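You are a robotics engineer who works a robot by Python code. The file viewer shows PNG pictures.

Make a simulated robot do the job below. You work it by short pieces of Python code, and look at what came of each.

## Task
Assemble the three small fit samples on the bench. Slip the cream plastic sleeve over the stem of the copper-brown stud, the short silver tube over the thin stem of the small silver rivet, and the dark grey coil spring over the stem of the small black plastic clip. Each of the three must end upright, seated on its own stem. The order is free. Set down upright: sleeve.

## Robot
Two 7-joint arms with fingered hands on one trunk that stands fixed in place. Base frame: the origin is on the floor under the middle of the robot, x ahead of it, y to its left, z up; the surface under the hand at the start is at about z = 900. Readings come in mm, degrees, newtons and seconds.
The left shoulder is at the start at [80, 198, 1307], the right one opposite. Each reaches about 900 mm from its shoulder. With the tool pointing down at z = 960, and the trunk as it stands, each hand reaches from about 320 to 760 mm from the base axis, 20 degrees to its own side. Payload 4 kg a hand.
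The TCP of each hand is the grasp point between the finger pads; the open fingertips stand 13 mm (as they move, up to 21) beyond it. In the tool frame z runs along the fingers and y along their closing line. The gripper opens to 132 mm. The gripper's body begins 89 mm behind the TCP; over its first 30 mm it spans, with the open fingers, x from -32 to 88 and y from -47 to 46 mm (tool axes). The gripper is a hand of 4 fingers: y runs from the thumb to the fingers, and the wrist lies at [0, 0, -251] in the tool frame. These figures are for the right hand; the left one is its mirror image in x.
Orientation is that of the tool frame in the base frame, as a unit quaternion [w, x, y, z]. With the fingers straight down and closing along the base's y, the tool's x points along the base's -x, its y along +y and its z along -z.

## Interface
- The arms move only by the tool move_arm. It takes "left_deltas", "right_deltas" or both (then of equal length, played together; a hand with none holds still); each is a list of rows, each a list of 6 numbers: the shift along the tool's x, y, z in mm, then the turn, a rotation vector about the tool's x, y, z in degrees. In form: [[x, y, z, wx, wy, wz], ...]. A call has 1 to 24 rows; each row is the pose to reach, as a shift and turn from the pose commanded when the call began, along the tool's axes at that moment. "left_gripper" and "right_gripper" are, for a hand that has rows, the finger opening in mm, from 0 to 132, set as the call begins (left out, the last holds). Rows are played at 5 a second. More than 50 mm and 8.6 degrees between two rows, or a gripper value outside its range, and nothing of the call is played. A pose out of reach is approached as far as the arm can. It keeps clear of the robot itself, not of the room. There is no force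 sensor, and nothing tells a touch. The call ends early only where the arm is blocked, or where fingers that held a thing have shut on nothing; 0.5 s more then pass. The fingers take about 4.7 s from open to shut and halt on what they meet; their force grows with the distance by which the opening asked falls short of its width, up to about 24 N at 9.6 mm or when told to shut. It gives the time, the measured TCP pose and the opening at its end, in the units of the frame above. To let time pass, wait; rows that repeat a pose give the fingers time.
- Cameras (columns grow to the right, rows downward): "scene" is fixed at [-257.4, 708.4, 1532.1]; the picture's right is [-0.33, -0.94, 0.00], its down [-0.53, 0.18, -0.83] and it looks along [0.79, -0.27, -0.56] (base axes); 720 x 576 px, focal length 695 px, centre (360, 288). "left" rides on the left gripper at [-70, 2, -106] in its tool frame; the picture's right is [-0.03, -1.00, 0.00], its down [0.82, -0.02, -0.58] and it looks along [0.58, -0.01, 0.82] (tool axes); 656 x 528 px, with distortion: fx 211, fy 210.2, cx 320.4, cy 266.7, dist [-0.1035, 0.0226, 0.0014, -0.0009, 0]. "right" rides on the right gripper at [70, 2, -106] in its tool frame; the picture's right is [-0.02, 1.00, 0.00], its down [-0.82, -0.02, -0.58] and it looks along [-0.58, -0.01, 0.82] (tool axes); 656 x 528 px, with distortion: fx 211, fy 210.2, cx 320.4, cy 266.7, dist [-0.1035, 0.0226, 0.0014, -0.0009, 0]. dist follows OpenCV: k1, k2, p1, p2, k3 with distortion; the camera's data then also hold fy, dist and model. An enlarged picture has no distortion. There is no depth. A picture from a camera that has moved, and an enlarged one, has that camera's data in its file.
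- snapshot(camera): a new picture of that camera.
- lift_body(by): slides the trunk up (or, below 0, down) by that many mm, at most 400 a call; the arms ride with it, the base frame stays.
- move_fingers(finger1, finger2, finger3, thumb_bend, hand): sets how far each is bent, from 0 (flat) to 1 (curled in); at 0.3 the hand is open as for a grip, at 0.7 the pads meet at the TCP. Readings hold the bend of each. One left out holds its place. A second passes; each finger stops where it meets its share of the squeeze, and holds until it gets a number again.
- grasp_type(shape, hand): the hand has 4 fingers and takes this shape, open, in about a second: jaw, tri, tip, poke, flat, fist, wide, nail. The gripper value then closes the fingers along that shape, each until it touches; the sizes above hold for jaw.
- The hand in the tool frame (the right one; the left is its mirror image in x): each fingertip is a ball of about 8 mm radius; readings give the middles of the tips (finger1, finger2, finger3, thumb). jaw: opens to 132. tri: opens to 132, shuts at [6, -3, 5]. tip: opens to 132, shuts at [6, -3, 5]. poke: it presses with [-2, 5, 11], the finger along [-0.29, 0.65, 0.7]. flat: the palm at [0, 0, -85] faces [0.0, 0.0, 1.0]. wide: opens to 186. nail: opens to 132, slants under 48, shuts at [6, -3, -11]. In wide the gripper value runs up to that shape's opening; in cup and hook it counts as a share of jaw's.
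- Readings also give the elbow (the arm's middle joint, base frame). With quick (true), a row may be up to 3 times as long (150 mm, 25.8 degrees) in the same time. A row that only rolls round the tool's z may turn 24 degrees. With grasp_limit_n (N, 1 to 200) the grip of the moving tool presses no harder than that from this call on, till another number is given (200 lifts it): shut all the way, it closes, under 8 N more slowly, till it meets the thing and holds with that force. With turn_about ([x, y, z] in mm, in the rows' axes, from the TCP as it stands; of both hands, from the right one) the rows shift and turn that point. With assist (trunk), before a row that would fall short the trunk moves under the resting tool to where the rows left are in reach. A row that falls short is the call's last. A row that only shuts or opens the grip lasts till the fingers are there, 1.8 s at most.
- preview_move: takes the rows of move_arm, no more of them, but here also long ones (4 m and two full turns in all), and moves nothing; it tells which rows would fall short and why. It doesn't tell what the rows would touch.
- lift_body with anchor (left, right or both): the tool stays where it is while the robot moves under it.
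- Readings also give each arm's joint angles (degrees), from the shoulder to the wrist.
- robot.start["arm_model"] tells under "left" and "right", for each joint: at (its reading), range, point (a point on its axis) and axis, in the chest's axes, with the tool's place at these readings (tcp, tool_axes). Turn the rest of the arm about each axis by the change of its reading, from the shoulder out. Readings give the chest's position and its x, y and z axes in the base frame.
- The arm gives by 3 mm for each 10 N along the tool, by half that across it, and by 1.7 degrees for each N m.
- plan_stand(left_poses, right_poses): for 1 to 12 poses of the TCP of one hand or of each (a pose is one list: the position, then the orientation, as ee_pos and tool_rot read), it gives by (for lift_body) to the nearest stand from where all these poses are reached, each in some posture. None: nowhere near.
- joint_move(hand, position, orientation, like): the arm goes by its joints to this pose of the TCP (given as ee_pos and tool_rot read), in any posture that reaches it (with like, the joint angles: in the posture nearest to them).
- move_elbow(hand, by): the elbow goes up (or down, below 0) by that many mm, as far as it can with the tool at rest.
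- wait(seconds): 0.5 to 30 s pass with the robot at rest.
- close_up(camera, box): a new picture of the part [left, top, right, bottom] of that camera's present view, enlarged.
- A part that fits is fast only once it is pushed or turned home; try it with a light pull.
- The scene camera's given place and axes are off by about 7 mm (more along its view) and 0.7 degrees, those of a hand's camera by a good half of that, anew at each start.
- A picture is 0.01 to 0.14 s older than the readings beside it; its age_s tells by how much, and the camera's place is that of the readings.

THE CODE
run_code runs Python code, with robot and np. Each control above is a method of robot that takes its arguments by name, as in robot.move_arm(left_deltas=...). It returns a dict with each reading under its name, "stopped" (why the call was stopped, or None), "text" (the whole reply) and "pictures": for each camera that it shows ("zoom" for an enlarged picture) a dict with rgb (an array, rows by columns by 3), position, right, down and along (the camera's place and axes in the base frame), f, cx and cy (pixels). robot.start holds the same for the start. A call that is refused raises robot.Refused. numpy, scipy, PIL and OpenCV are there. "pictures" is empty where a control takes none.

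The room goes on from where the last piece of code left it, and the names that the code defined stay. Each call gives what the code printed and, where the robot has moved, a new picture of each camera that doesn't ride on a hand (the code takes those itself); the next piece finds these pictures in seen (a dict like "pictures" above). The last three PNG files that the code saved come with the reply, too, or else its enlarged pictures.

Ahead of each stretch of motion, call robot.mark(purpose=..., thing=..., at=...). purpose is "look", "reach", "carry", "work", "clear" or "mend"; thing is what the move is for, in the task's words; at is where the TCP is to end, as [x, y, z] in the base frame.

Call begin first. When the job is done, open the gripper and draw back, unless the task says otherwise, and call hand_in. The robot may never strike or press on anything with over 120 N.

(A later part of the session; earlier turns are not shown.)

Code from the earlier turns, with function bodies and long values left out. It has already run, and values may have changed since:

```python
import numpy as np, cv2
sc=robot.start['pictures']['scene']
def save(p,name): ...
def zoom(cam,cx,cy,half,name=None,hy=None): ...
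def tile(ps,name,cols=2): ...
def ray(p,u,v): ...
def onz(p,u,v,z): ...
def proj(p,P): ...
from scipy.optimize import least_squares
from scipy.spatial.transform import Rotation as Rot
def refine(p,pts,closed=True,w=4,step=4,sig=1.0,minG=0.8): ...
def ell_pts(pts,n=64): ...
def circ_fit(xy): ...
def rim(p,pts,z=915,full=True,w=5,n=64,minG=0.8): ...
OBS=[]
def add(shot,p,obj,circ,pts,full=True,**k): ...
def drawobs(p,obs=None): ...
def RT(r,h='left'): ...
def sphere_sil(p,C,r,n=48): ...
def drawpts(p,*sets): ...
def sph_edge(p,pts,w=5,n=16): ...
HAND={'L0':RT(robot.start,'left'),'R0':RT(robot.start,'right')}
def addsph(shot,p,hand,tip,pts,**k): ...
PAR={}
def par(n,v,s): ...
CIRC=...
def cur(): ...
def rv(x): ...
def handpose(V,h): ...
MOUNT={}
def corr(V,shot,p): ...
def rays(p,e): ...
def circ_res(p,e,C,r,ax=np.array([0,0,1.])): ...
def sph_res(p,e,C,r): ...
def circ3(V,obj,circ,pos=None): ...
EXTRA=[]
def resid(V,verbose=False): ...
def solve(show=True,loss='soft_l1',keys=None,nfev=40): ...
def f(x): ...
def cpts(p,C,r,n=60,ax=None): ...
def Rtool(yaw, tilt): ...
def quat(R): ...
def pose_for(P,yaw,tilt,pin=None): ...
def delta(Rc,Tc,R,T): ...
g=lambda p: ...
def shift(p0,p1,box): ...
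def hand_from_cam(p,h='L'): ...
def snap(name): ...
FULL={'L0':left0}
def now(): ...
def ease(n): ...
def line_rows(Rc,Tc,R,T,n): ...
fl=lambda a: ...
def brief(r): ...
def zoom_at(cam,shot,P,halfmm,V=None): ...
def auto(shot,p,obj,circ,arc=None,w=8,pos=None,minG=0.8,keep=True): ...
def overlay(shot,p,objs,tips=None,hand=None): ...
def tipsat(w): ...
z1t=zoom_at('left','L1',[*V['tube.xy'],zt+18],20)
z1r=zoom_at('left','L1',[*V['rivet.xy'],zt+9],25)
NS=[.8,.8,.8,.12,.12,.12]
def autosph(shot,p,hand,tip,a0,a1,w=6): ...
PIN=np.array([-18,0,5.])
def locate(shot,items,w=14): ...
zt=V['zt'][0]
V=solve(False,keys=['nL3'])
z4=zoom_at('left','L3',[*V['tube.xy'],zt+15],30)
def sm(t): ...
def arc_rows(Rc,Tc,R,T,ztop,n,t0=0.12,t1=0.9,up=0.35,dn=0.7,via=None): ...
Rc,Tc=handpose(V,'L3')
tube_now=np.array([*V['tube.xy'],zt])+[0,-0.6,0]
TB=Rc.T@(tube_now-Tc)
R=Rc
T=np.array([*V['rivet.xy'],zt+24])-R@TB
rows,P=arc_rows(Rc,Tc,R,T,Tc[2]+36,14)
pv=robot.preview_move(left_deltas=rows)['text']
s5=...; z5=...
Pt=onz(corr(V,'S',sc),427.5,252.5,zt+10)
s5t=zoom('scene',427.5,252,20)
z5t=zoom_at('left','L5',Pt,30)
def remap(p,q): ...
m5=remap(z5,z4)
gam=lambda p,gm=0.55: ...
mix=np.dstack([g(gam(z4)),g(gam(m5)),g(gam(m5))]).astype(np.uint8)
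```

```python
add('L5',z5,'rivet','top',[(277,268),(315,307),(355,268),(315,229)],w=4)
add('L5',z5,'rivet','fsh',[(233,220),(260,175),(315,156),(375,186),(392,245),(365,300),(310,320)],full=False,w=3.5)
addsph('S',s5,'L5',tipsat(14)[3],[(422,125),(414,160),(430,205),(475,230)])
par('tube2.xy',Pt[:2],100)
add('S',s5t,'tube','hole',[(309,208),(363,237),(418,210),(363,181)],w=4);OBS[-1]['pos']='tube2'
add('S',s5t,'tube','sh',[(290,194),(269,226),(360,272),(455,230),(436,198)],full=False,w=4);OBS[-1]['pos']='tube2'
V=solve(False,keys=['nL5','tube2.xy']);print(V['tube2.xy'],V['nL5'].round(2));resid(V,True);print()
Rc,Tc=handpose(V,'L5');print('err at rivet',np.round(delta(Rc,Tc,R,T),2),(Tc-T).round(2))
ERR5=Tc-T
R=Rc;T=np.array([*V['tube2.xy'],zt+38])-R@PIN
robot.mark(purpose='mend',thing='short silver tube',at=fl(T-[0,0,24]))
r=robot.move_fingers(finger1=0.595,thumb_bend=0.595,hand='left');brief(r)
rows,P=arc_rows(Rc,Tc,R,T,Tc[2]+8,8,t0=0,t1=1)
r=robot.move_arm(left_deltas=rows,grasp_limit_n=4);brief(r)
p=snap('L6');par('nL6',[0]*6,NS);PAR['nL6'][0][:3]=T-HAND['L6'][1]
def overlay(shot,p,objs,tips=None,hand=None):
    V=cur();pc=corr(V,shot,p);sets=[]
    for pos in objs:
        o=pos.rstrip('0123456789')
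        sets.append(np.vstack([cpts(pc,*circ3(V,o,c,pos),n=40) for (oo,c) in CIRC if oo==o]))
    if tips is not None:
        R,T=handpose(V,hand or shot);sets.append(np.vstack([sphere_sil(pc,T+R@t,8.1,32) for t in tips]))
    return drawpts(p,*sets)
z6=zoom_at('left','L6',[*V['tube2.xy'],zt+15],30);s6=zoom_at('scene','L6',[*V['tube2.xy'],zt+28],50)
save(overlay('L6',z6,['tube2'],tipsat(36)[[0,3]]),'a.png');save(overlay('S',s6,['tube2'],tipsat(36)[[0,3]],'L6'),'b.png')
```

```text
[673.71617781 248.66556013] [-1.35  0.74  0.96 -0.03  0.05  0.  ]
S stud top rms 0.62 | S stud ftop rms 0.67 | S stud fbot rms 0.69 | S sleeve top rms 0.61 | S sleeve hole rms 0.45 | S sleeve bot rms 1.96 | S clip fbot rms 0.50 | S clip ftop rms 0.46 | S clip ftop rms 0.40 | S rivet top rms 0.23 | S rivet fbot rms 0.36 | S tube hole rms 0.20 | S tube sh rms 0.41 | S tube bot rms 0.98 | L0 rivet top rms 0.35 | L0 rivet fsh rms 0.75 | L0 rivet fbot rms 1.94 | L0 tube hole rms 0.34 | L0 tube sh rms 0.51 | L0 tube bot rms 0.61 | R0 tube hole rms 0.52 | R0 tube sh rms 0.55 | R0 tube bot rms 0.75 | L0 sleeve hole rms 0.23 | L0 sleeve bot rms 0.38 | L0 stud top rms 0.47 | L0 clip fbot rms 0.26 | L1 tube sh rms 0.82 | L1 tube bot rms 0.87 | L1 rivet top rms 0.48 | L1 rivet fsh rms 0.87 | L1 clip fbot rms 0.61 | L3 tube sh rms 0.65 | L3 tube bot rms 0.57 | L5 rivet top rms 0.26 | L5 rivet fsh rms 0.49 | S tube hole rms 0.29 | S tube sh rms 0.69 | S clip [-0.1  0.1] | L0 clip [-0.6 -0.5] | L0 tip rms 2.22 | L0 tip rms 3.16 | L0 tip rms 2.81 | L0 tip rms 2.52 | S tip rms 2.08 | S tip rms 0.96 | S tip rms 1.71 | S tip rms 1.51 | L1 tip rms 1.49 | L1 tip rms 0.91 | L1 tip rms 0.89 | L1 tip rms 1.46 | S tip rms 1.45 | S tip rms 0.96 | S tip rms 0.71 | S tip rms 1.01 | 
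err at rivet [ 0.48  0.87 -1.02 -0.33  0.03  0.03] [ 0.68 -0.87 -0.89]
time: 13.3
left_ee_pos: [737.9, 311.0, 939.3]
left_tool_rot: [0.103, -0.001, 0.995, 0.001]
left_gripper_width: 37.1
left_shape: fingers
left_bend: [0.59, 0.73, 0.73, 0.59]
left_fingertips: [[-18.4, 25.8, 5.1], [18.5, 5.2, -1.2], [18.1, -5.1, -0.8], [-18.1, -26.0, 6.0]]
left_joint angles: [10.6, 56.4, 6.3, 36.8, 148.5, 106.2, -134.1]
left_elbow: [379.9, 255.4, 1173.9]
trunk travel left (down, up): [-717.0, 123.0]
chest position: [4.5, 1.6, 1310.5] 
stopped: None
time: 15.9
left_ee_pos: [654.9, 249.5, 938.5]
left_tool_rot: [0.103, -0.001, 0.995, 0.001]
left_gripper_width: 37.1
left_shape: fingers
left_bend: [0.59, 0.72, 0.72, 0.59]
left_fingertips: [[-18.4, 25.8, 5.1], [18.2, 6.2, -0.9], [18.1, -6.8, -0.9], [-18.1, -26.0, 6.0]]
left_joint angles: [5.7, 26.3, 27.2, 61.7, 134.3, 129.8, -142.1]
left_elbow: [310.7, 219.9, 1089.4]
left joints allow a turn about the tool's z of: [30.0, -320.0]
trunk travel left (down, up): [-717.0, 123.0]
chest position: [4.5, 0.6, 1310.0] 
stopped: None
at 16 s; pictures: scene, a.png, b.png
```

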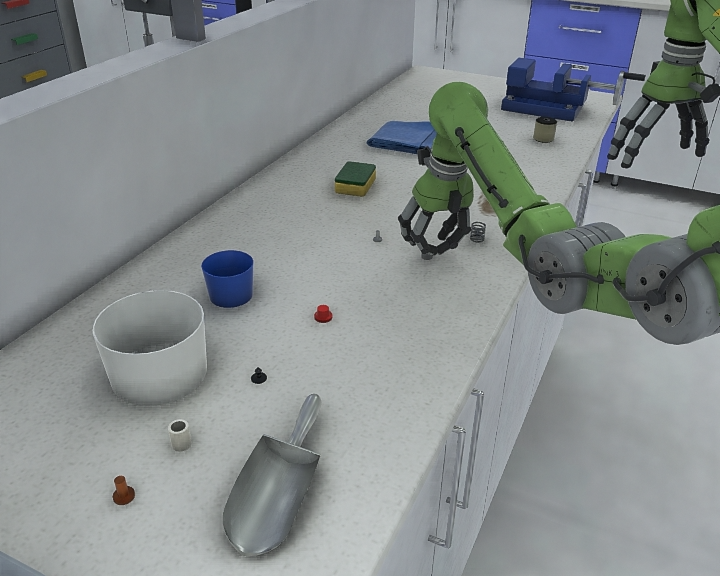

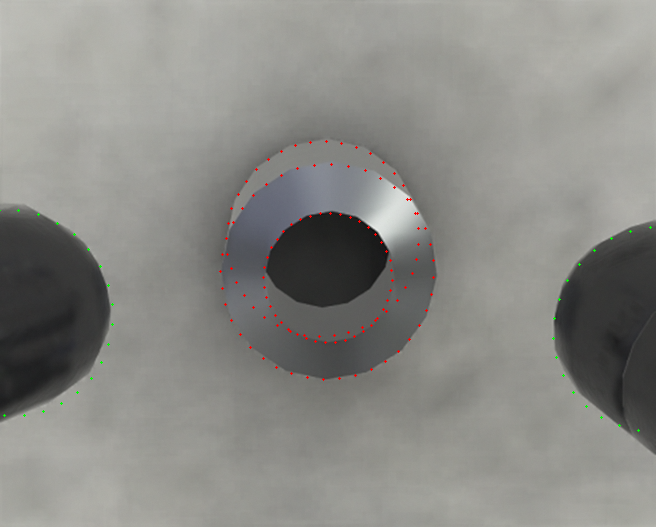

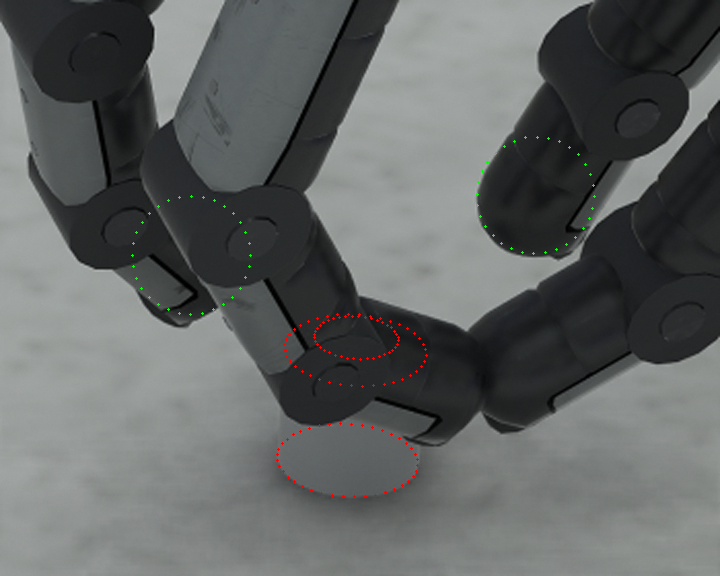

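```python
auto('L6',z6,'tube','sh',pos='tube2',w=5);auto('L6',z6,'tube','bot',(-50,50),pos='tube2',w=5)
autosph('S',s6,'L6',tipsat(36)[3],105,215,w=5)
V=solve(False,keys=['nL6']);Rc,Tc=handpose(V,'L6');print('pinch',(Tc+Rc@PIN-[*V['tube2.xy'],zt]).round(2))
rear6=zoom('left',325,275,45)
R=Rc;T=np.array([*V['tube2.xy'],zt+13.7])-R@PIN
r=robot.move_arm(left_deltas=line_rows(Rc,Tc,R,T,5));brief(r)
def newshot(name,T):
    snap(name);par('n'+name,[0]*6,NS);PAR['n'+name][0][:3]=T-HAND[name][1]
newshot('L7',T)
BOX=(325,221,34)
z7=zoom('left',*BOX);s7=zoom_at('scene','L7',[*V['tube2.xy'],zt+12],45)
auto('L7',z7,'tube','sh',pos='tube2',w=8);auto('L7',z7,'tube','bot',(-50,50),pos='tube2',w=8)
autosph('S',s7,'L7',tipsat(36)[3],105,215,w=7)
V=solve(False,keys=['nL7']);Rc,Tc=handpose(V,'L7');print('pinch',(Tc+Rc@PIN-[*V['tube2.xy'],zt]).round(2))
save(overlay('L7',z7,['tube2'],tipsat(36)[[0,3]]),'a.png');save(overlay('S',s7,['tube2'],tipsat(36)[[0,3]],'L7'),'b.png');save(gam(rear6),'c.png')
```

```text
pinch [-0.19  0.14 37.73]
time: 17.2
left_ee_pos: [653.8, 249.6, 914.4]
left_tool_rot: [0.103, -0.001, 0.995, 0.001]
left_gripper_width: 37.1
left_shape: fingers
left_bend: [0.59, 0.72, 0.72, 0.59]
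left_fingertips: [[-18.4, 25.8, 5.1], [18.2, 6.2, -0.9], [18.1, -6.8, -0.9], [-18.1, -26.0, 6.0]]
left_joint angles: [5.7, 25.9, 24.5, 61.9, 137.4, 125.0, -139.1]
left_elbow: [306.9, 220.5, 1080.6]
left joints allow a turn about the tool's z of: [30.0, -310.0]
trunk travel left (down, up): [-717.0, 123.0]
chest position: [4.6, 0.6, 1309.9] 
stopped: None
pinch [-0.85 -0.2  13.49]
at 17 s; pictures: scene, a.png, b.png, c.png
```

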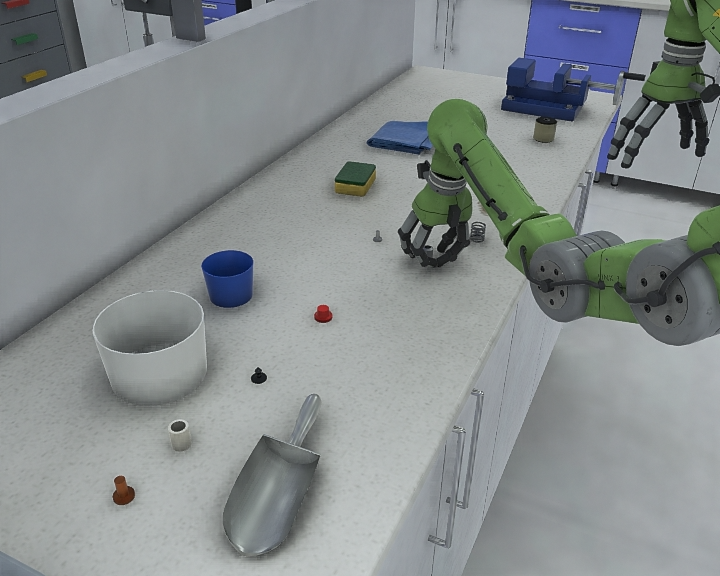

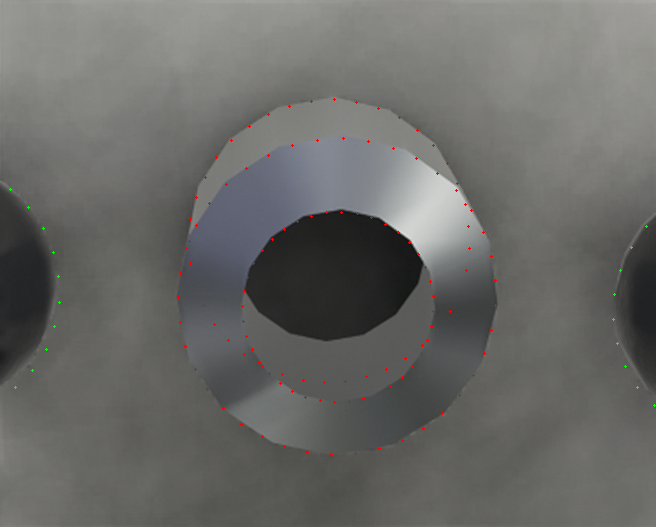

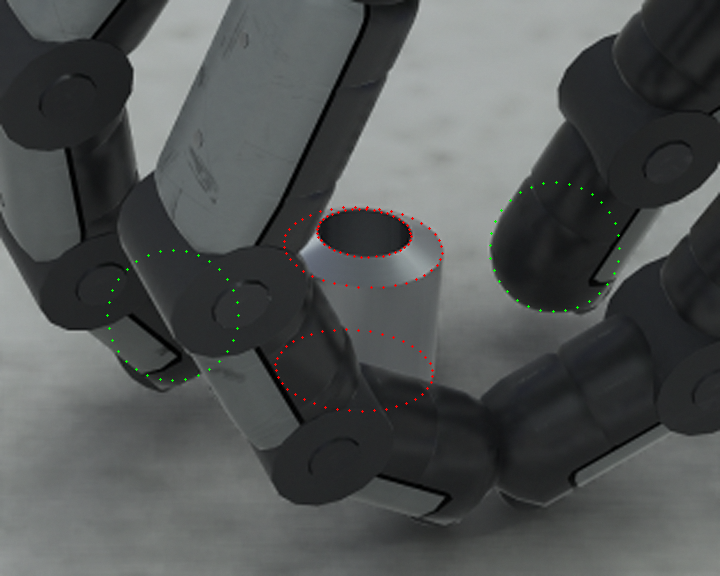

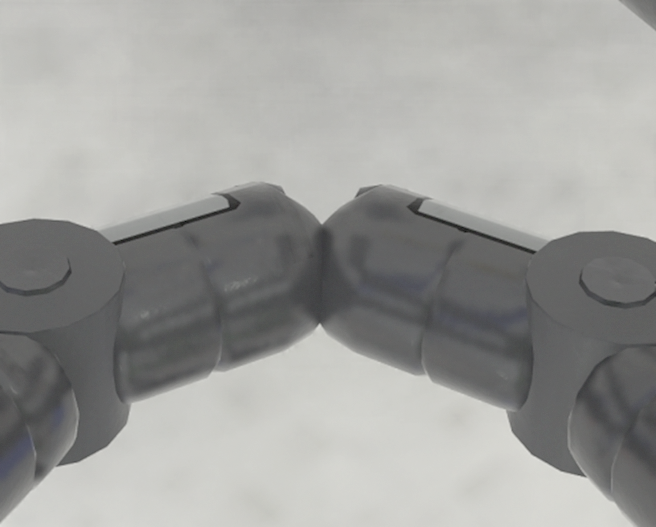

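```python
T=Tc+[0.7,0.2,0]
r=robot.move_arm(left_deltas=line_rows(Rc,Tc,Rc,T,1))
newshot('L8',T)
z8=zoom('left',*BOX);s8=zoom_at('scene','L8',[*V['tube2.xy'],zt+12],45)
auto('L8',z8,'tube','sh',pos='tube2',w=12);auto('L8',z8,'tube','bot',(-50,50),pos='tube2',w=12)
autosph('S',s8,'L8',tipsat(36)[3],105,215,w=7)
V=solve(False,keys=['nL8']);Rc,Tc=handpose(V,'L8');e=(Tc+Rc@PIN-[*V['tube2.xy'],zt]);print('pinch',e.round(2))
save(overlay('L8',z8,['tube2'],tipsat(36)[[0,3]]),'a.png')
if abs(e[0])<0.45:
    r=robot.move_fingers(finger1=0.662,thumb_bend=0.662,hand='left')
    z9=zoom('left',*BOX);brief(r)
    s9=zoom_at('scene','L8',[*V['tube2.xy'],zt+12],45)
    save(gam(overlay('L8',z9,['tube2'],tipsat(16)[[0,3]])),'b.png');save(overlay('S',s9,['tube2'],tipsat(16)[[0,3]],'L8'),'c.png')
```

```text
pinch [-0.55  0.31 13.55]
at 18 s; pictures: scene, a.png
```

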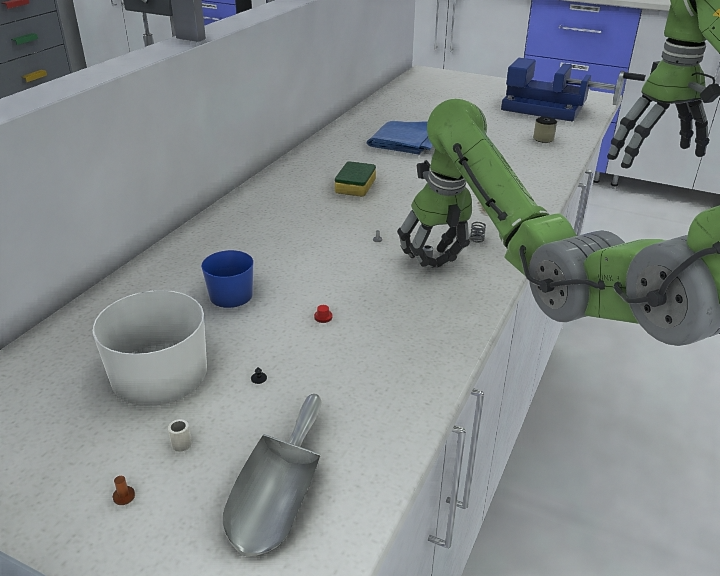

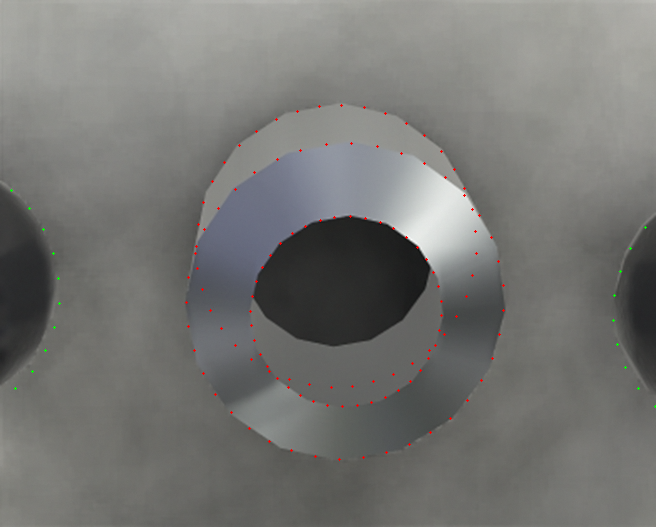

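```python
r=robot.move_fingers(finger1=0.662,thumb_bend=0.662,hand='left')
rz=robot.close_up(camera='left',box=[BOX[0]-BOX[2],BOX[1]-.8*BOX[2],BOX[0]+BOX[2],BOX[1]+.8*BOX[2]]);z9=rz['pictures']['zoom'];print(rz['text'][:200]);brief(r)
r2=robot.wait(seconds=0.5);z10=zoom('left',*BOX);brief(r2)
s9=zoom_at('scene','L8',[*V['tube2.xy'],zt+12],45)
print(shift(z8,z9,(240,150,450,420)),shift(z9,z10,(240,150,450,420)))
tile([gam(overlay('L8',z9,['tube2'],tipsat(16)[[0,3]])),gam(overlay('L8',z10,['tube2'],tipsat(16)[[0,3]]))],'b.png');save(overlay('S',s9,['tube2'],tipsat(16)[[0,3]],'L8'),'c.png')
```

```text
9.44 times; it has an f, cx and cy of its own
time: 18.9
left_ee_pos: [655.7, 250.6, 914.3]
left_tool_rot: [0.103, -0.001, 0.995, 0.001]
left_gripper_width: 21.7
left_shape: fingers
left_bend: [0.62, 0.72, 0.72, 0.66]
left_fingertips: [[-18.6, 21.4, 5.7], [18.2, 6.2, -0.9], [18.1, -6.8, -0.9], [-17.6, -15.2, 6.4]]
left_joint angles: [5.7, 25.9, 24.5, 61.9, 137.4, 124.9, -139.1]
left_elbow: [305.5, 219.4, 1080.7]
trunk travel left (down, up): [-717.0, 123.0]
chest position: [4.5, 0.6, 1309.9] 
stopped: None
time: 19.6
left_ee_pos: [655.7, 250.7, 914.3]
left_tool_rot: [0.103, -0.001, 0.995, 0.001]
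left_gripper_width: 18.1
left_shape: fingers
left_bend: [0.64, 0.72, 0.72, 0.66]
left_fingertips: [[-18.2, 18.0, 5.8], [18.2, 6.2, -0.9], [18.1, -6.8, -0.9], [-18.2, -14.9, 5.3]]
left_joint angles: [5.7, 25.9, 24.5, 61.9, 137.4, 124.9, -139.1]
left_elbow: [305.5, 219.4, 1080.7]
trunk travel left (down, up): [-717.0, 123.0]
chest position: [4.6, 0.6, 1309.9] 
stopped: None
(-38, 0, 0.9821797013282776) (11, 2, 0.9952643513679504)
at 20 s; pictures: scene, b.png, c.png
```

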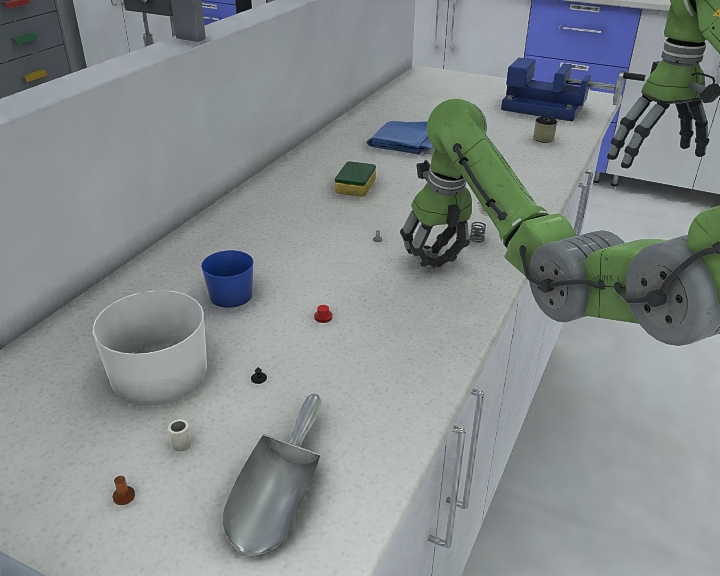

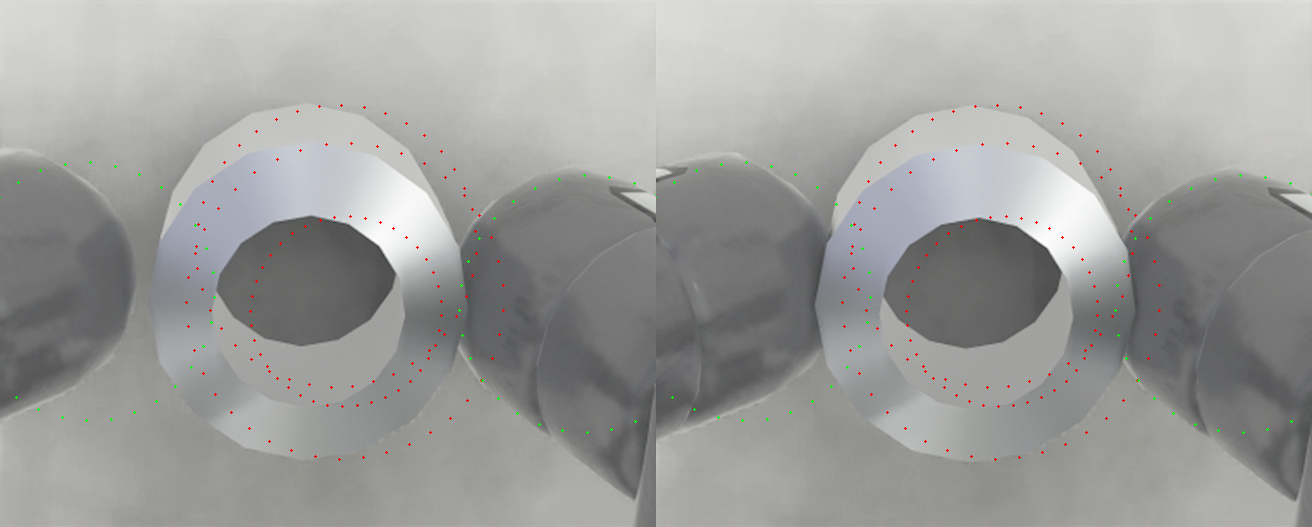

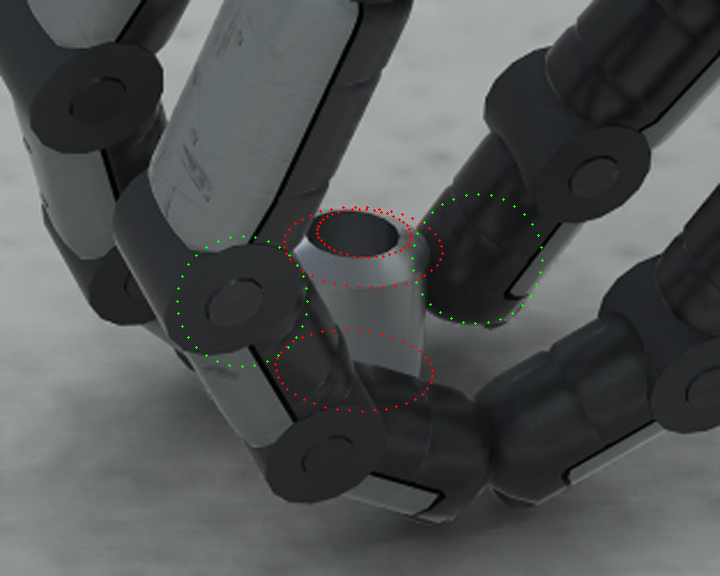

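```python
z11=zoom('left',*BOX)
r2=robot.wait(seconds=0.5);z12=zoom('left',*BOX);brief(r2)
print(shift(z10,z11,(240,150,450,420)),shift(z11,z12,(240,150,450,420)))
tile([gam(overlay('L8',z11,['tube2'],tipsat(16)[[0,3]])),gam(overlay('L8',z12,['tube2'],tipsat(16)[[0,3]]))],'b.png')
```

```text
time: 20.1
left_ee_pos: [655.7, 250.7, 914.3]
left_tool_rot: [0.103, -0.001, 0.995, 0.001]
left_gripper_width: 17.0
left_shape: fingers
left_bend: [0.64, 0.72, 0.72, 0.66]
left_fingertips: [[-17.8, 16.6, 5.6], [18.2, 6.2, -0.9], [18.1, -6.8, -0.9], [-18.9, -14.7, 6.9]]
left_joint angles: [5.7, 25.9, 24.5, 61.9, 137.4, 124.9, -139.1]
left_elbow: [305.5, 219.4, 1080.7]
trunk travel left (down, up): [-717.0, 123.0]
chest position: [4.5, 0.6, 1309.9] 
stopped: None
(0, 0, 0.9998186230659485) (3, -1, 0.9962019324302673)
at 20 s; pictures: scene, b.png
```

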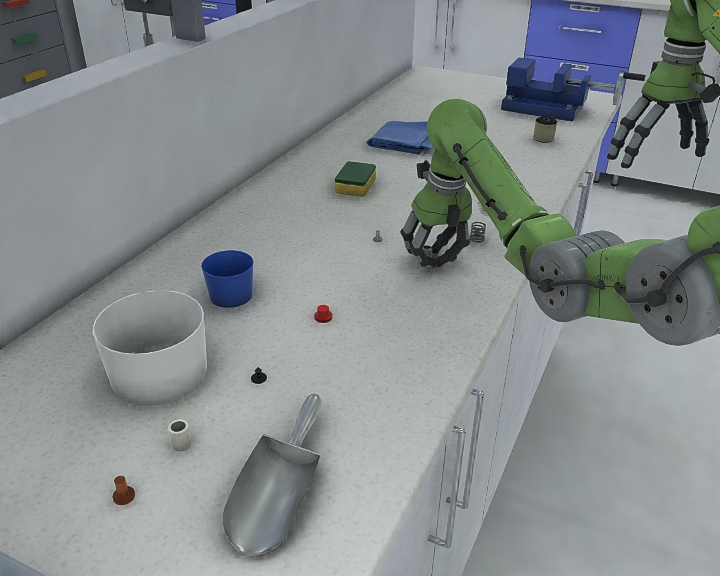

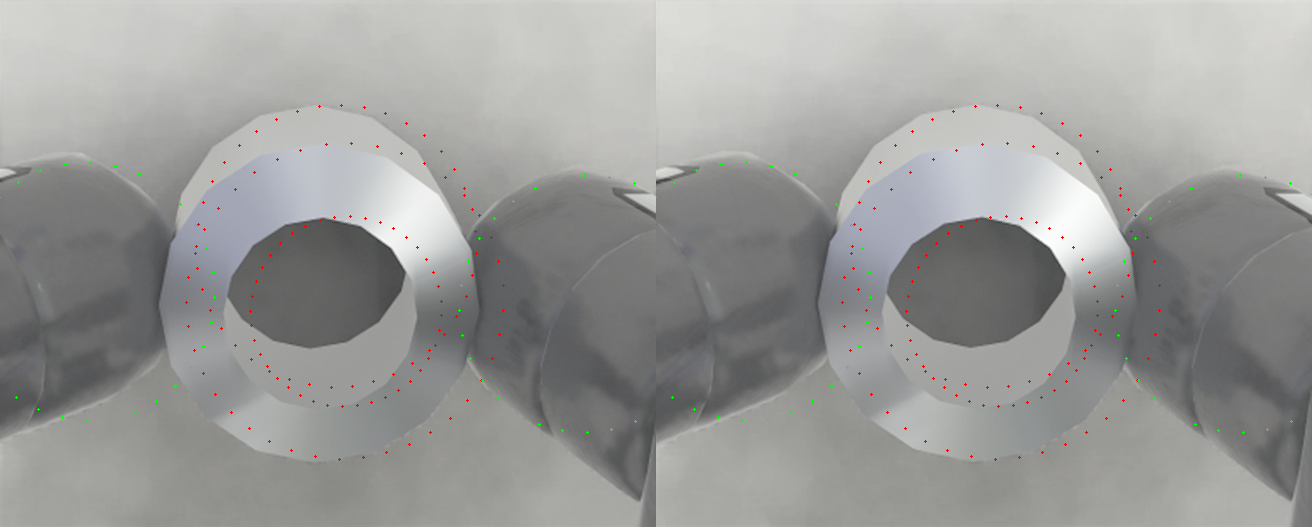

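```python
def toolcam(p):
    V=cur();d=V['Lm'];Rm,Tm=MOUNT['L'];Rc=Rm@rv(d[3:]);q=dict(p);q.update(position=Tm+Rm@d[:3],right=Rc[:,0],down=Rc[:,1],along=Rc[:,2]);return q
def arc3(C,ax,r,cam,arc):
    a=cam-C;a=a-ax*(a@ax);a/=np.linalg.norm(a);b=np.cross(ax,a)
    t=np.radians(np.linspace(arc[0],arc[1],max(8,int(abs(arc[1]-arc[0])/4))))
    return C+r*(np.cos(t)[:,None]*a+np.sin(t)[:,None]*b)
def fit_held(p,B,A,feats,ws=(14,8,4),hp=13,extra=None):
    """B bottom centre, A axis (tool frame). feats: (h,r,arc). extra: (pic in tool frame, feats)"""
    views=[(toolcam(p),feats)]+([extra] if extra else [])
    M=B+hp*A
    for w in ws:
        E=[(pc,h,r,refine(pc,proj(pc,arc3(M+(h-hp)*A,A,r,pc['position'],arc)),closed=False,w=w)) for pc,ff in views for h,r,arc in ff]
        E=[e for e in E if len(e[3])>2]
        def un(x): return M+x[:3],rv([x[3],x[4],0])@A
        def f(x):
            m,a=un(x);return np.concatenate([circ_res(pc,e,m+(h-hp)*a,r,a) for pc,h,r,e in E]+[x*0.05])
        s=least_squares(f,np.zeros(5),loss='soft_l1');M,A=un(s.x)
    return M-hp*A,A,np.sqrt(np.mean(s.fun**2))
def show_held(pc,B,A,feats,extra=()):
    return gam(drawpts(pc,np.vstack([cpts(pc,B+h*A,r,40,A) for h,r,_ in feats]),*extra),0.7)
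FT=[(17.97,9.84,(-70,70)),(17.97,9.84,(110,250)),(0,9.85,(-55,55)),(19.98,5.85,(-60,60)),(0,5.85,(125,235))]
Rc,Tc=handpose(V,'L8')
B0=Rc.T@(np.array([*V['tube2.xy'],zt])+[0,1.5,0]-Tc);A0=Rc.T@[0,0,1.]
def rep(B,A,rms,R,hp=13): print('grip pt (tool)',(B+hp*A).round(2),'bottom',B.round(2),'lean xy deg',np.degrees((R@A)[:2]).round(2),'rms',round(rms,2))
B,A,e=fit_held(z12,B0,A0,FT);rep(B,A,e,Rc)
s12=zoom_at('scene','L8',[*V['tube2.xy'],zt+12],45)
robot.mark(purpose='carry',thing='short silver tube',at=fl(np.array([*V['rivet.xy'],zt+4])-Rc@B))
T=Tc+[0,0,4]
r=robot.move_arm(left_deltas=line_rows(Rc,Tc,Rc,T,2));z13=zoom('left',*BOX);s13=zoom_at('scene','L8',[*V['tube2.xy'],zt+12],45);brief(r)
B,A,e=fit_held(z13,B,A,FT);rep(B,A,e,Rc)
z14=zoom('left',*BOX);print(shift(z13,z14,(240,150,450,420)))
save(show_held(toolcam(z13),B,A,FT),'a.png');tile([s12,s13],'b.png')
```

```text
grip pt (tool) [-18.24   1.08   5.81] bottom [-15.56   1.03  18.53] lean xy deg [-0.04  0.33] rms 1.06
time: 21.0
left_ee_pos: [654.2, 250.0, 917.8]
left_tool_rot: [0.103, -0.001, 0.995, 0.001]
left_gripper_width: 16.7
left_shape: fingers
left_bend: [0.64, 0.72, 0.72, 0.66]
left_fingertips: [[-17.8, 16.6, 5.6], [18.2, 6.2, -0.9], [18.1, -6.8, -0.9], [-18.9, -14.7, 6.9]]
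left_joint angles: [5.8, 26.0, 24.9, 61.8, 137.0, 125.6, -139.6]
left_elbow: [304.7, 220.1, 1080.0]
left joints allow a turn about the tool's z of: [30.0, -310.0]
trunk travel left (down, up): [-717.0, 123.0]
chest position: [4.6, 0.6, 1309.9] 
stopped: None
grip pt (tool) [-18.27   1.15   5.79] bottom [-15.57   1.06  18.51] lean xy deg [0.03 0.49] rms 1.06
(0, 0, 0.9997910261154175)
at 21 s; pictures: scene, a.png, b.png
```

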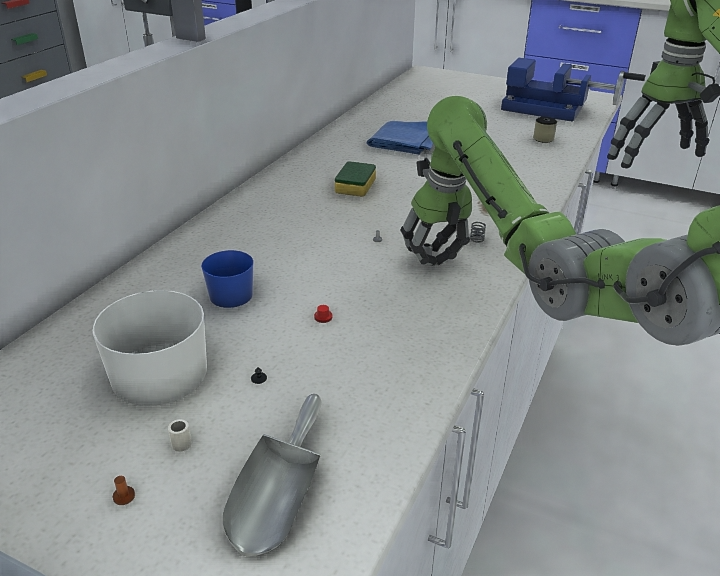

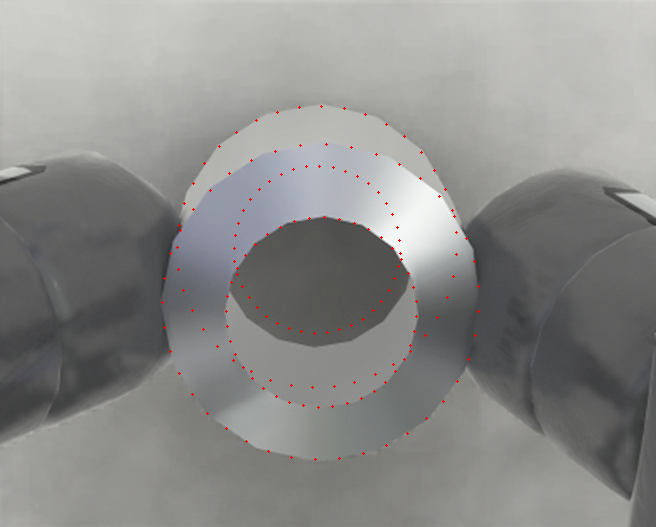

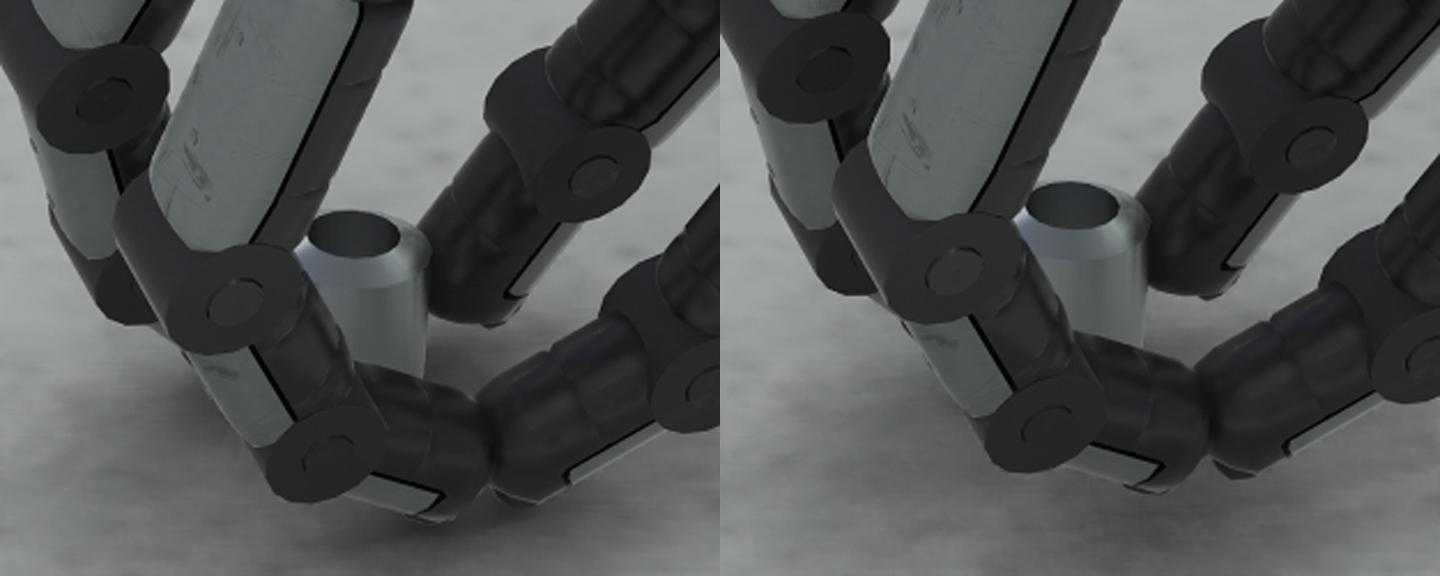

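```python
FT=[(17.97,9.84,(-70,70)),(17.97,9.84,(110,250)),(0,9.85,(-55,55)),(19.98,5.85,(-60,60))]
B,A,e=fit_held(z13,B,A,FT);rep(B,A,e,Rc)
Tc=T.copy()
Tg=np.array([*V['rivet.xy'],zt+22])-Rc@B
T=Tc+np.r_[(Tg-Tc)[:2]*0.6,6]
r=robot.move_arm(left_deltas=line_rows(Rc,Tc,Rc,T,8));z15=zoom('left',*BOX);brief(r)
B,A,e=fit_held(z15,B,A,FT);rep(B,A,e,Rc)
newshot('L9',T)
z9r=zoom_at('left','L9',[*V['rivet.xy'],zt+8],22)
tile([show_held(toolcam(z15),B,A,FT),overlay('L9',z9r,['rivet'])],'a.png')
```

```text
grip pt (tool) [-18.23   1.14   5.91] bottom [-15.56   1.04  18.63] lean xy deg [-0.06  0.56] rms 0.92
time: 22.9
left_ee_pos: [705.2, 286.7, 924.7]
left_tool_rot: [0.103, -0.001, 0.995, 0.0]
left_gripper_width: 16.7
left_shape: fingers
left_bend: [0.64, 0.72, 0.72, 0.66]
left_fingertips: [[-17.8, 16.6, 5.6], [18.2, 6.2, -0.9], [18.1, -6.8, -0.9], [-18.9, -14.7, 6.9]]
left_joint angles: [8.8, 41.7, 15.8, 48.2, 143.7, 115.0, -136.5]
left_elbow: [346.4, 239.8, 1126.4]
left joints allow a turn about the tool's z of: [40.0, -310.0]
trunk travel left (down, up): [-717.0, 123.0]
chest position: [5.2, 1.5, 1310.7] 
stopped: None
grip pt (tool) [-18.25   1.13   5.87] bottom [-15.57   1.03  18.59] lean xy deg [-0.04  0.56] rms 0.94
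at 23 s; pictures: scene, a.png
```

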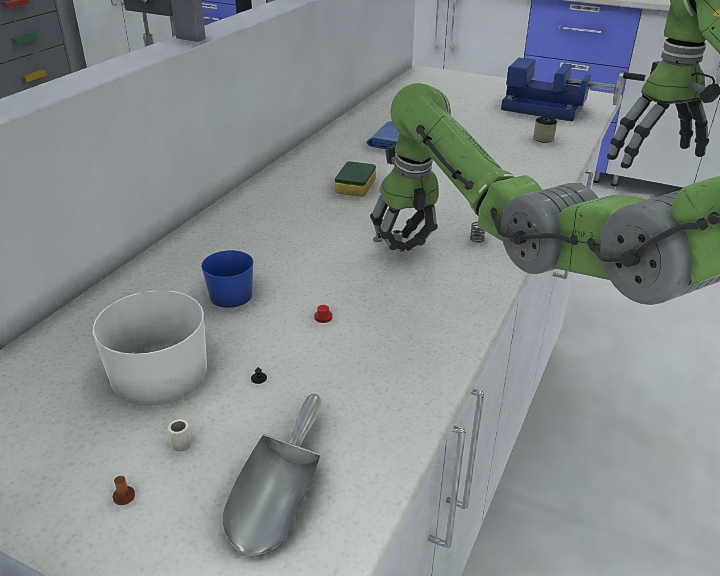

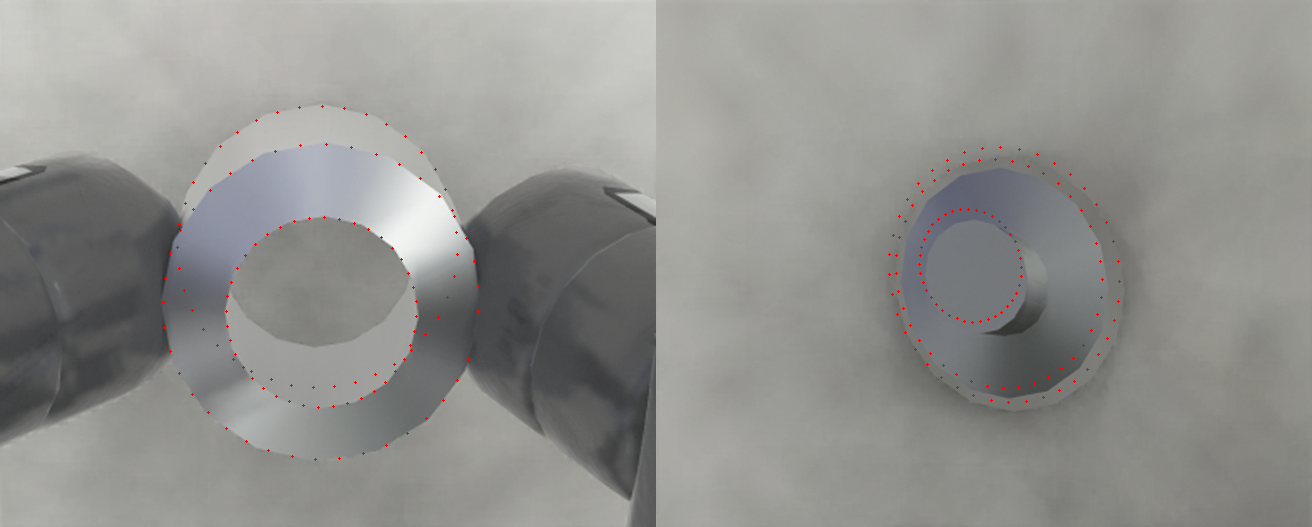

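```python
add('L9',z9r,'rivet','fsh',[(247,280),(270,205),(345,168),(420,215),(450,295),(425,365),(355,398),(280,360)])
add('L9',z9r,'rivet','top',[(268,275),(318,220),(370,275),(322,333)],w=4)
V=solve(False,keys=['nL9']);Rc,Tc=handpose(V,'L9');print((Tc-T).round(2))
T=np.array([*V['rivet.xy'],zt+22])-Rc@B
rows,P=arc_rows(Rc,Tc,Rc,T,T[2]+2,8,t0=0.15,t1=1,up=0.5,dn=0.7);print((P+Rc@B-[*V['rivet.xy'],zt]).round(1))
r=robot.move_arm(left_deltas=rows);z16=zoom('left',*BOX);brief(r)
B,A,e=fit_held(z16,B,A,FT);rep(B,A,e,Rc)
newshot('L10',T)
s16=zoom_at('scene','L10',[*V['rivet.xy'],zt+24],42)
Rc,Tc=handpose(cur(),'L10')
save(overlay('L10',z16,['rivet']),'a.png');save(show_held(corr(V,'S',s16),Tc+Rc@B,Rc@A,FT,[cpts(corr(V,'S',s16),*circ3(V,'rivet','fbot'))]),'b.png')
```

```text
[0.67 0.35 0.14]
[[-32.5 -23.4  12.1]
 [-31.3 -22.5  16.9]
 [-26.9 -19.3  21.8]
 [-20.5 -14.8  24. ]
 [-13.4  -9.6  24. ]
 [ -6.8  -4.9  23.9]
 [ -1.9  -1.4  22.8]
 [  0.    0.   22. ]]
time: 25.5
left_ee_pos: [737.6, 308.9, 938.4]
left_tool_rot: [0.103, -0.001, 0.995, 0.001]
left_gripper_width: 16.7
left_shape: fingers
left_bend: [0.64, 0.72, 0.72, 0.66]
left_fingertips: [[-17.8, 16.6, 5.6], [18.2, 6.2, -0.9], [18.1, -6.8, -0.9], [-18.9, -14.7, 6.9]]
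left_joint angles: [10.5, 55.4, 7.5, 36.5, 148.5, 106.2, -134.0]
left_elbow: [380.9, 252.3, 1170.1]
left joints allow a turn about the tool's z of: [40.0, -300.0]
trunk travel left (down, up): [-717.0, 123.0]
chest position: [5.2, 1.6, 1310.7] 
stopped: None
grip pt (tool) [-18.24   1.13   5.89] bottom [-15.58   1.01  18.61] lean xy deg [0.06 0.67] rms 0.98
at 25 s; pictures: scene, a.png, b.png
```

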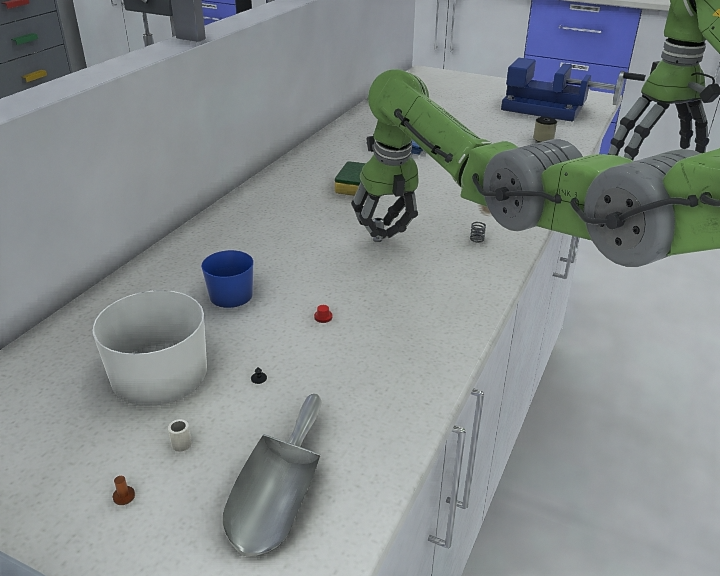

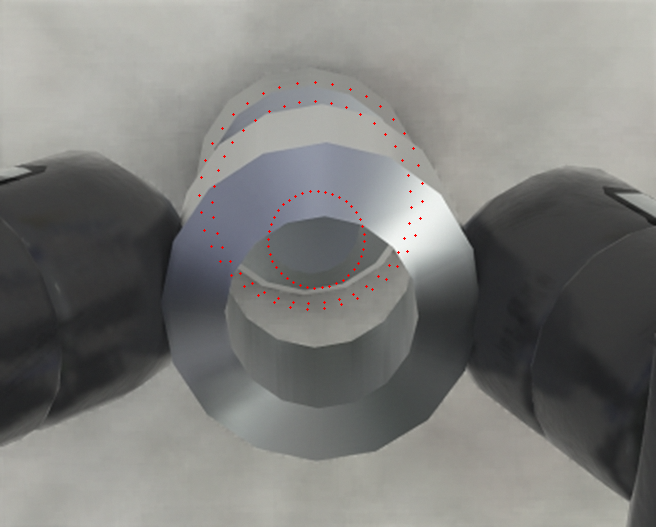

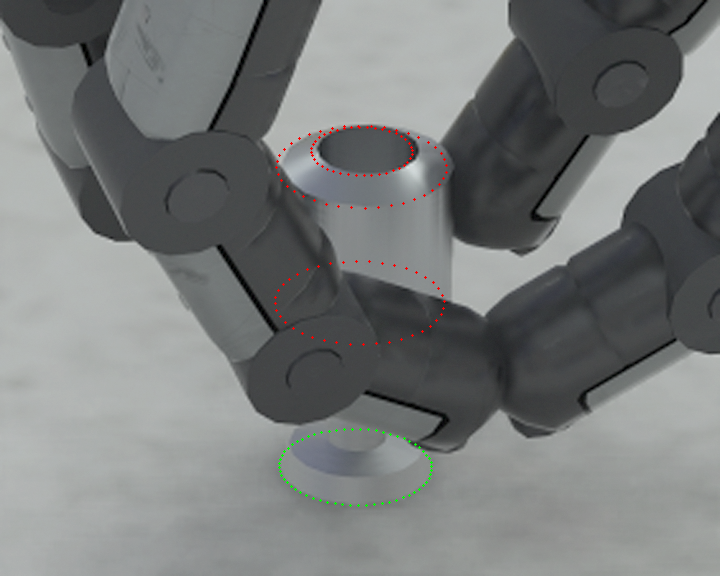

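```python
add('L10',z16,'rivet','fsh',[(224,135),(258,96),(312,83),(355,95),(385,117)],full=False,w=4)
add('L10',z16,'rivet','top',[(270,246),(285,265),(312,273),(342,263),(359,238)],full=False,w=4)
def held_obs(shot,p,B,A,feats,w=8):
    V=cur();R,T=handpose(V,shot);pc=corr(V,'S',p)
    E=[(h,r,refine(pc,proj(pc,arc3(T+R@(B+h*A),R@A,r,pc['position'],arc)),closed=False,w=w)) for h,r,arc in feats]
    def f(V,B=B.copy(),A=A.copy()):
        R,T=handpose(V,shot);pc=corr(V,'S',p)
        return np.concatenate([circ_res(pc,e,T+R@(B+h*A),r,R@A)/2 for h,r,e in E])
    EXTRA.append(f)
held_obs('L10',s16,B,A,[(19.98,5.85,(0,355))])
V=solve(False,keys=['nL10']);Rc,Tc=handpose(V,'L10');off=Tc+Rc@B-[*V['rivet.xy'],zt];print('tube bottom rel. rivet',off.round(2),np.degrees((Rc@A)[:2]))
save(overlay('L10',z16,['rivet']),'c.png')
def down_rows(Rc,dxy,dz,n):
    return [fl(np.r_[Rc.T@np.r_[np.array(dxy)*min(1,(i+1)/1.5),dz*s],0,0,0]) for i,s in enumerate(ease(n))]
if np.linalg.norm(off[:2])<2 and 20<off[2]<24:
    dz=3.6-off[2];T=Tc+np.r_[-off[:2],dz]
    r=robot.move_arm(left_deltas=down_rows(Rc,-off[:2],dz,8));z17=zoom('left',*BOX);brief(r)
    B,A,e=fit_held(z17,B,A,FT);rep(B,A,e,Rc)
    newshot('L11',T)
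    s17=zoom_at('scene','L10',[*V['rivet.xy'],zt+14],42)
    Rc,Tc=handpose(cur(),'L11')
    save(overlay('L11',z17,['rivet']),'a.png');save(show_held(corr(V,'S',s17),Tc+Rc@B,Rc@A,FT,[cpts(corr(V,'S',s17),*circ3(V,'rivet','fbot'))]),'b.png')
```

```text
tube bottom rel. rivet [-0.92 -0.39 22.73] [-0.0341733   0.62775834]
time: 27.2
left_ee_pos: [738.4, 309.2, 920.5]
left_tool_rot: [0.103, -0.001, 0.995, 0.0]
left_gripper_width: 16.4
left_shape: fingers
left_bend: [0.64, 0.72, 0.72, 0.66]
left_fingertips: [[-17.8, 16.6, 5.6], [18.2, 6.2, -0.9], [18.1, -6.8, -0.9], [-18.4, -13.7, 4.7]]
left_joint angles: [10.4, 57.1, 4.5, 34.5, 150.7, 101.5, -131.8]
left_elbow: [382.6, 250.7, 1170.8]
left joints allow a turn about the tool's z of: [40.0, -300.0]
trunk travel left (down, up): [-717.0, 123.0]
chest position: [4.7, 1.4, 1310.8] 
stopped: None
grip pt (tool) [-19.18   1.23   2.55] bottom [-16.52   1.17  15.28] lean xy deg [-0.06  0.39] rms 0.88
at 27 s; pictures: scene, c.png, a.png, b.png
```

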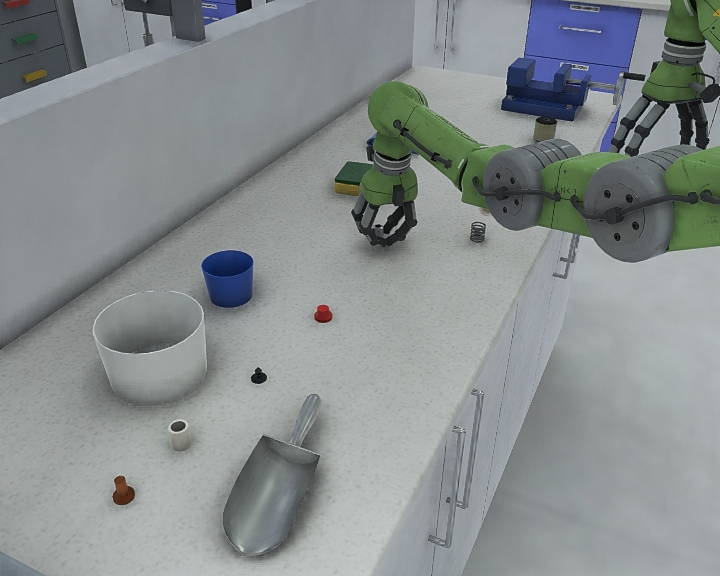

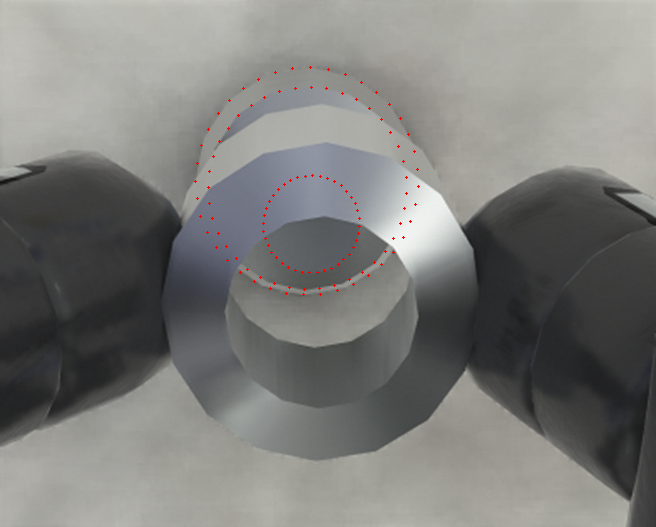

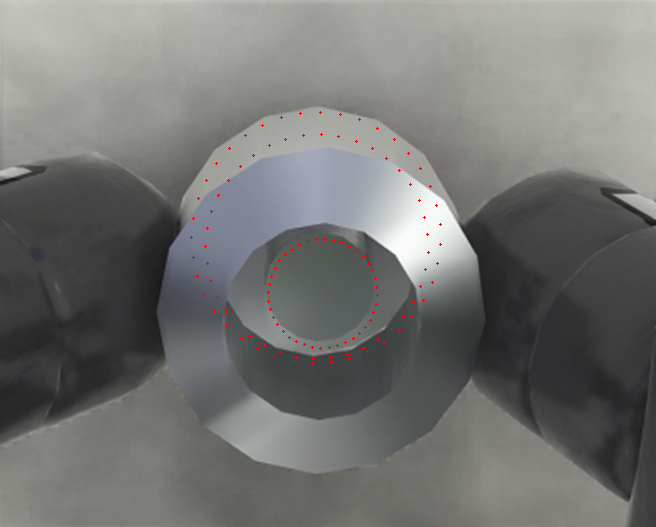

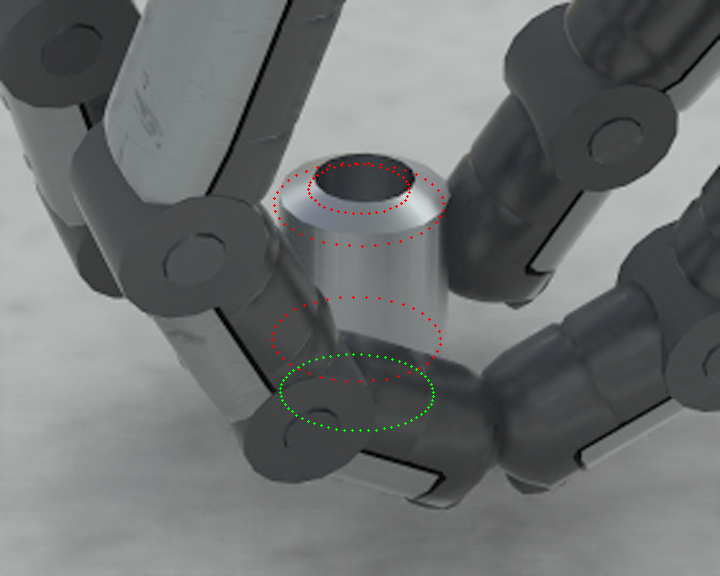

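```python
add('L11',z17,'rivet','top',[(267,285),(280,322),(322,342),(362,325),(377,287)],full=False,w=4)
PAR['nL11'][0][:3]+=[0,-0.5,1.3]
held_obs('L11',s17,B,A,[(19.98,5.85,(0,355))])
V=solve(False,keys=['nL11']);Rc,Tc=handpose(V,'L11');off=Tc+Rc@B-[*V['rivet.xy'],zt];print('tube bottom rel. rivet',off.round(2),np.degrees((Rc@A)[:2]),(Tc-T).round(2))
# foot of the stem on the head
e=rim(z1r,[(372,268),(410,305),(424,345),(418,378),(390,396)],full=False);pc=corr(V,'L1',z1r)
s=least_squares(lambda x:circ_res(pc,e,np.r_[V['rivet.xy'],zt+x[0]],3.48),[5]);print('stem foot h',s.x,np.abs(s.fun).mean())
# lower edge of the bore
pc=corr(V,'L1',z1t);e=rim(z1t,[(222,278),(265,311),(305,318),(365,302),(396,262)],full=False)
s=least_squares(lambda x:circ_res(pc,e,np.r_[V['tube.xy'],zt+x[0]],x[1]),[3,5.8]);print('bore lower edge',s.x,np.abs(s.fun).mean())
save(overlay('L11',z17,['rivet']),'a.png');save(show_held(corr(V,'S',s17),Tc+Rc@B,Rc@A,FT,[cpts(corr(V,'S',s17),*circ3(V,'rivet','fbot'))]),'b.png')
pr=robot.snapshot(camera='right')['pictures']['right'];HAND['R1']=hand_from_cam(pr,'R');FULL['R1']=pr
zr=zoom_at('right','R1',[*V['rivet.xy'],zt+14],60);tile([dict(rgb=pr['rgb'][:527]),dict(rgb=zr['rgb'][:527])],'c.png')
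```

```text
tube bottom rel. rivet [ 0.14 -0.02  8.6 ] [-0.22840947  0.14631352] [-0.13 -0.23  1.48]
stem foot h [4.10833776] 3.6406361705142065
bore lower edge [-0.62277181  6.95228096] 0.58680038457507
at 27 s; pictures: a.png, b.png, c.png
```

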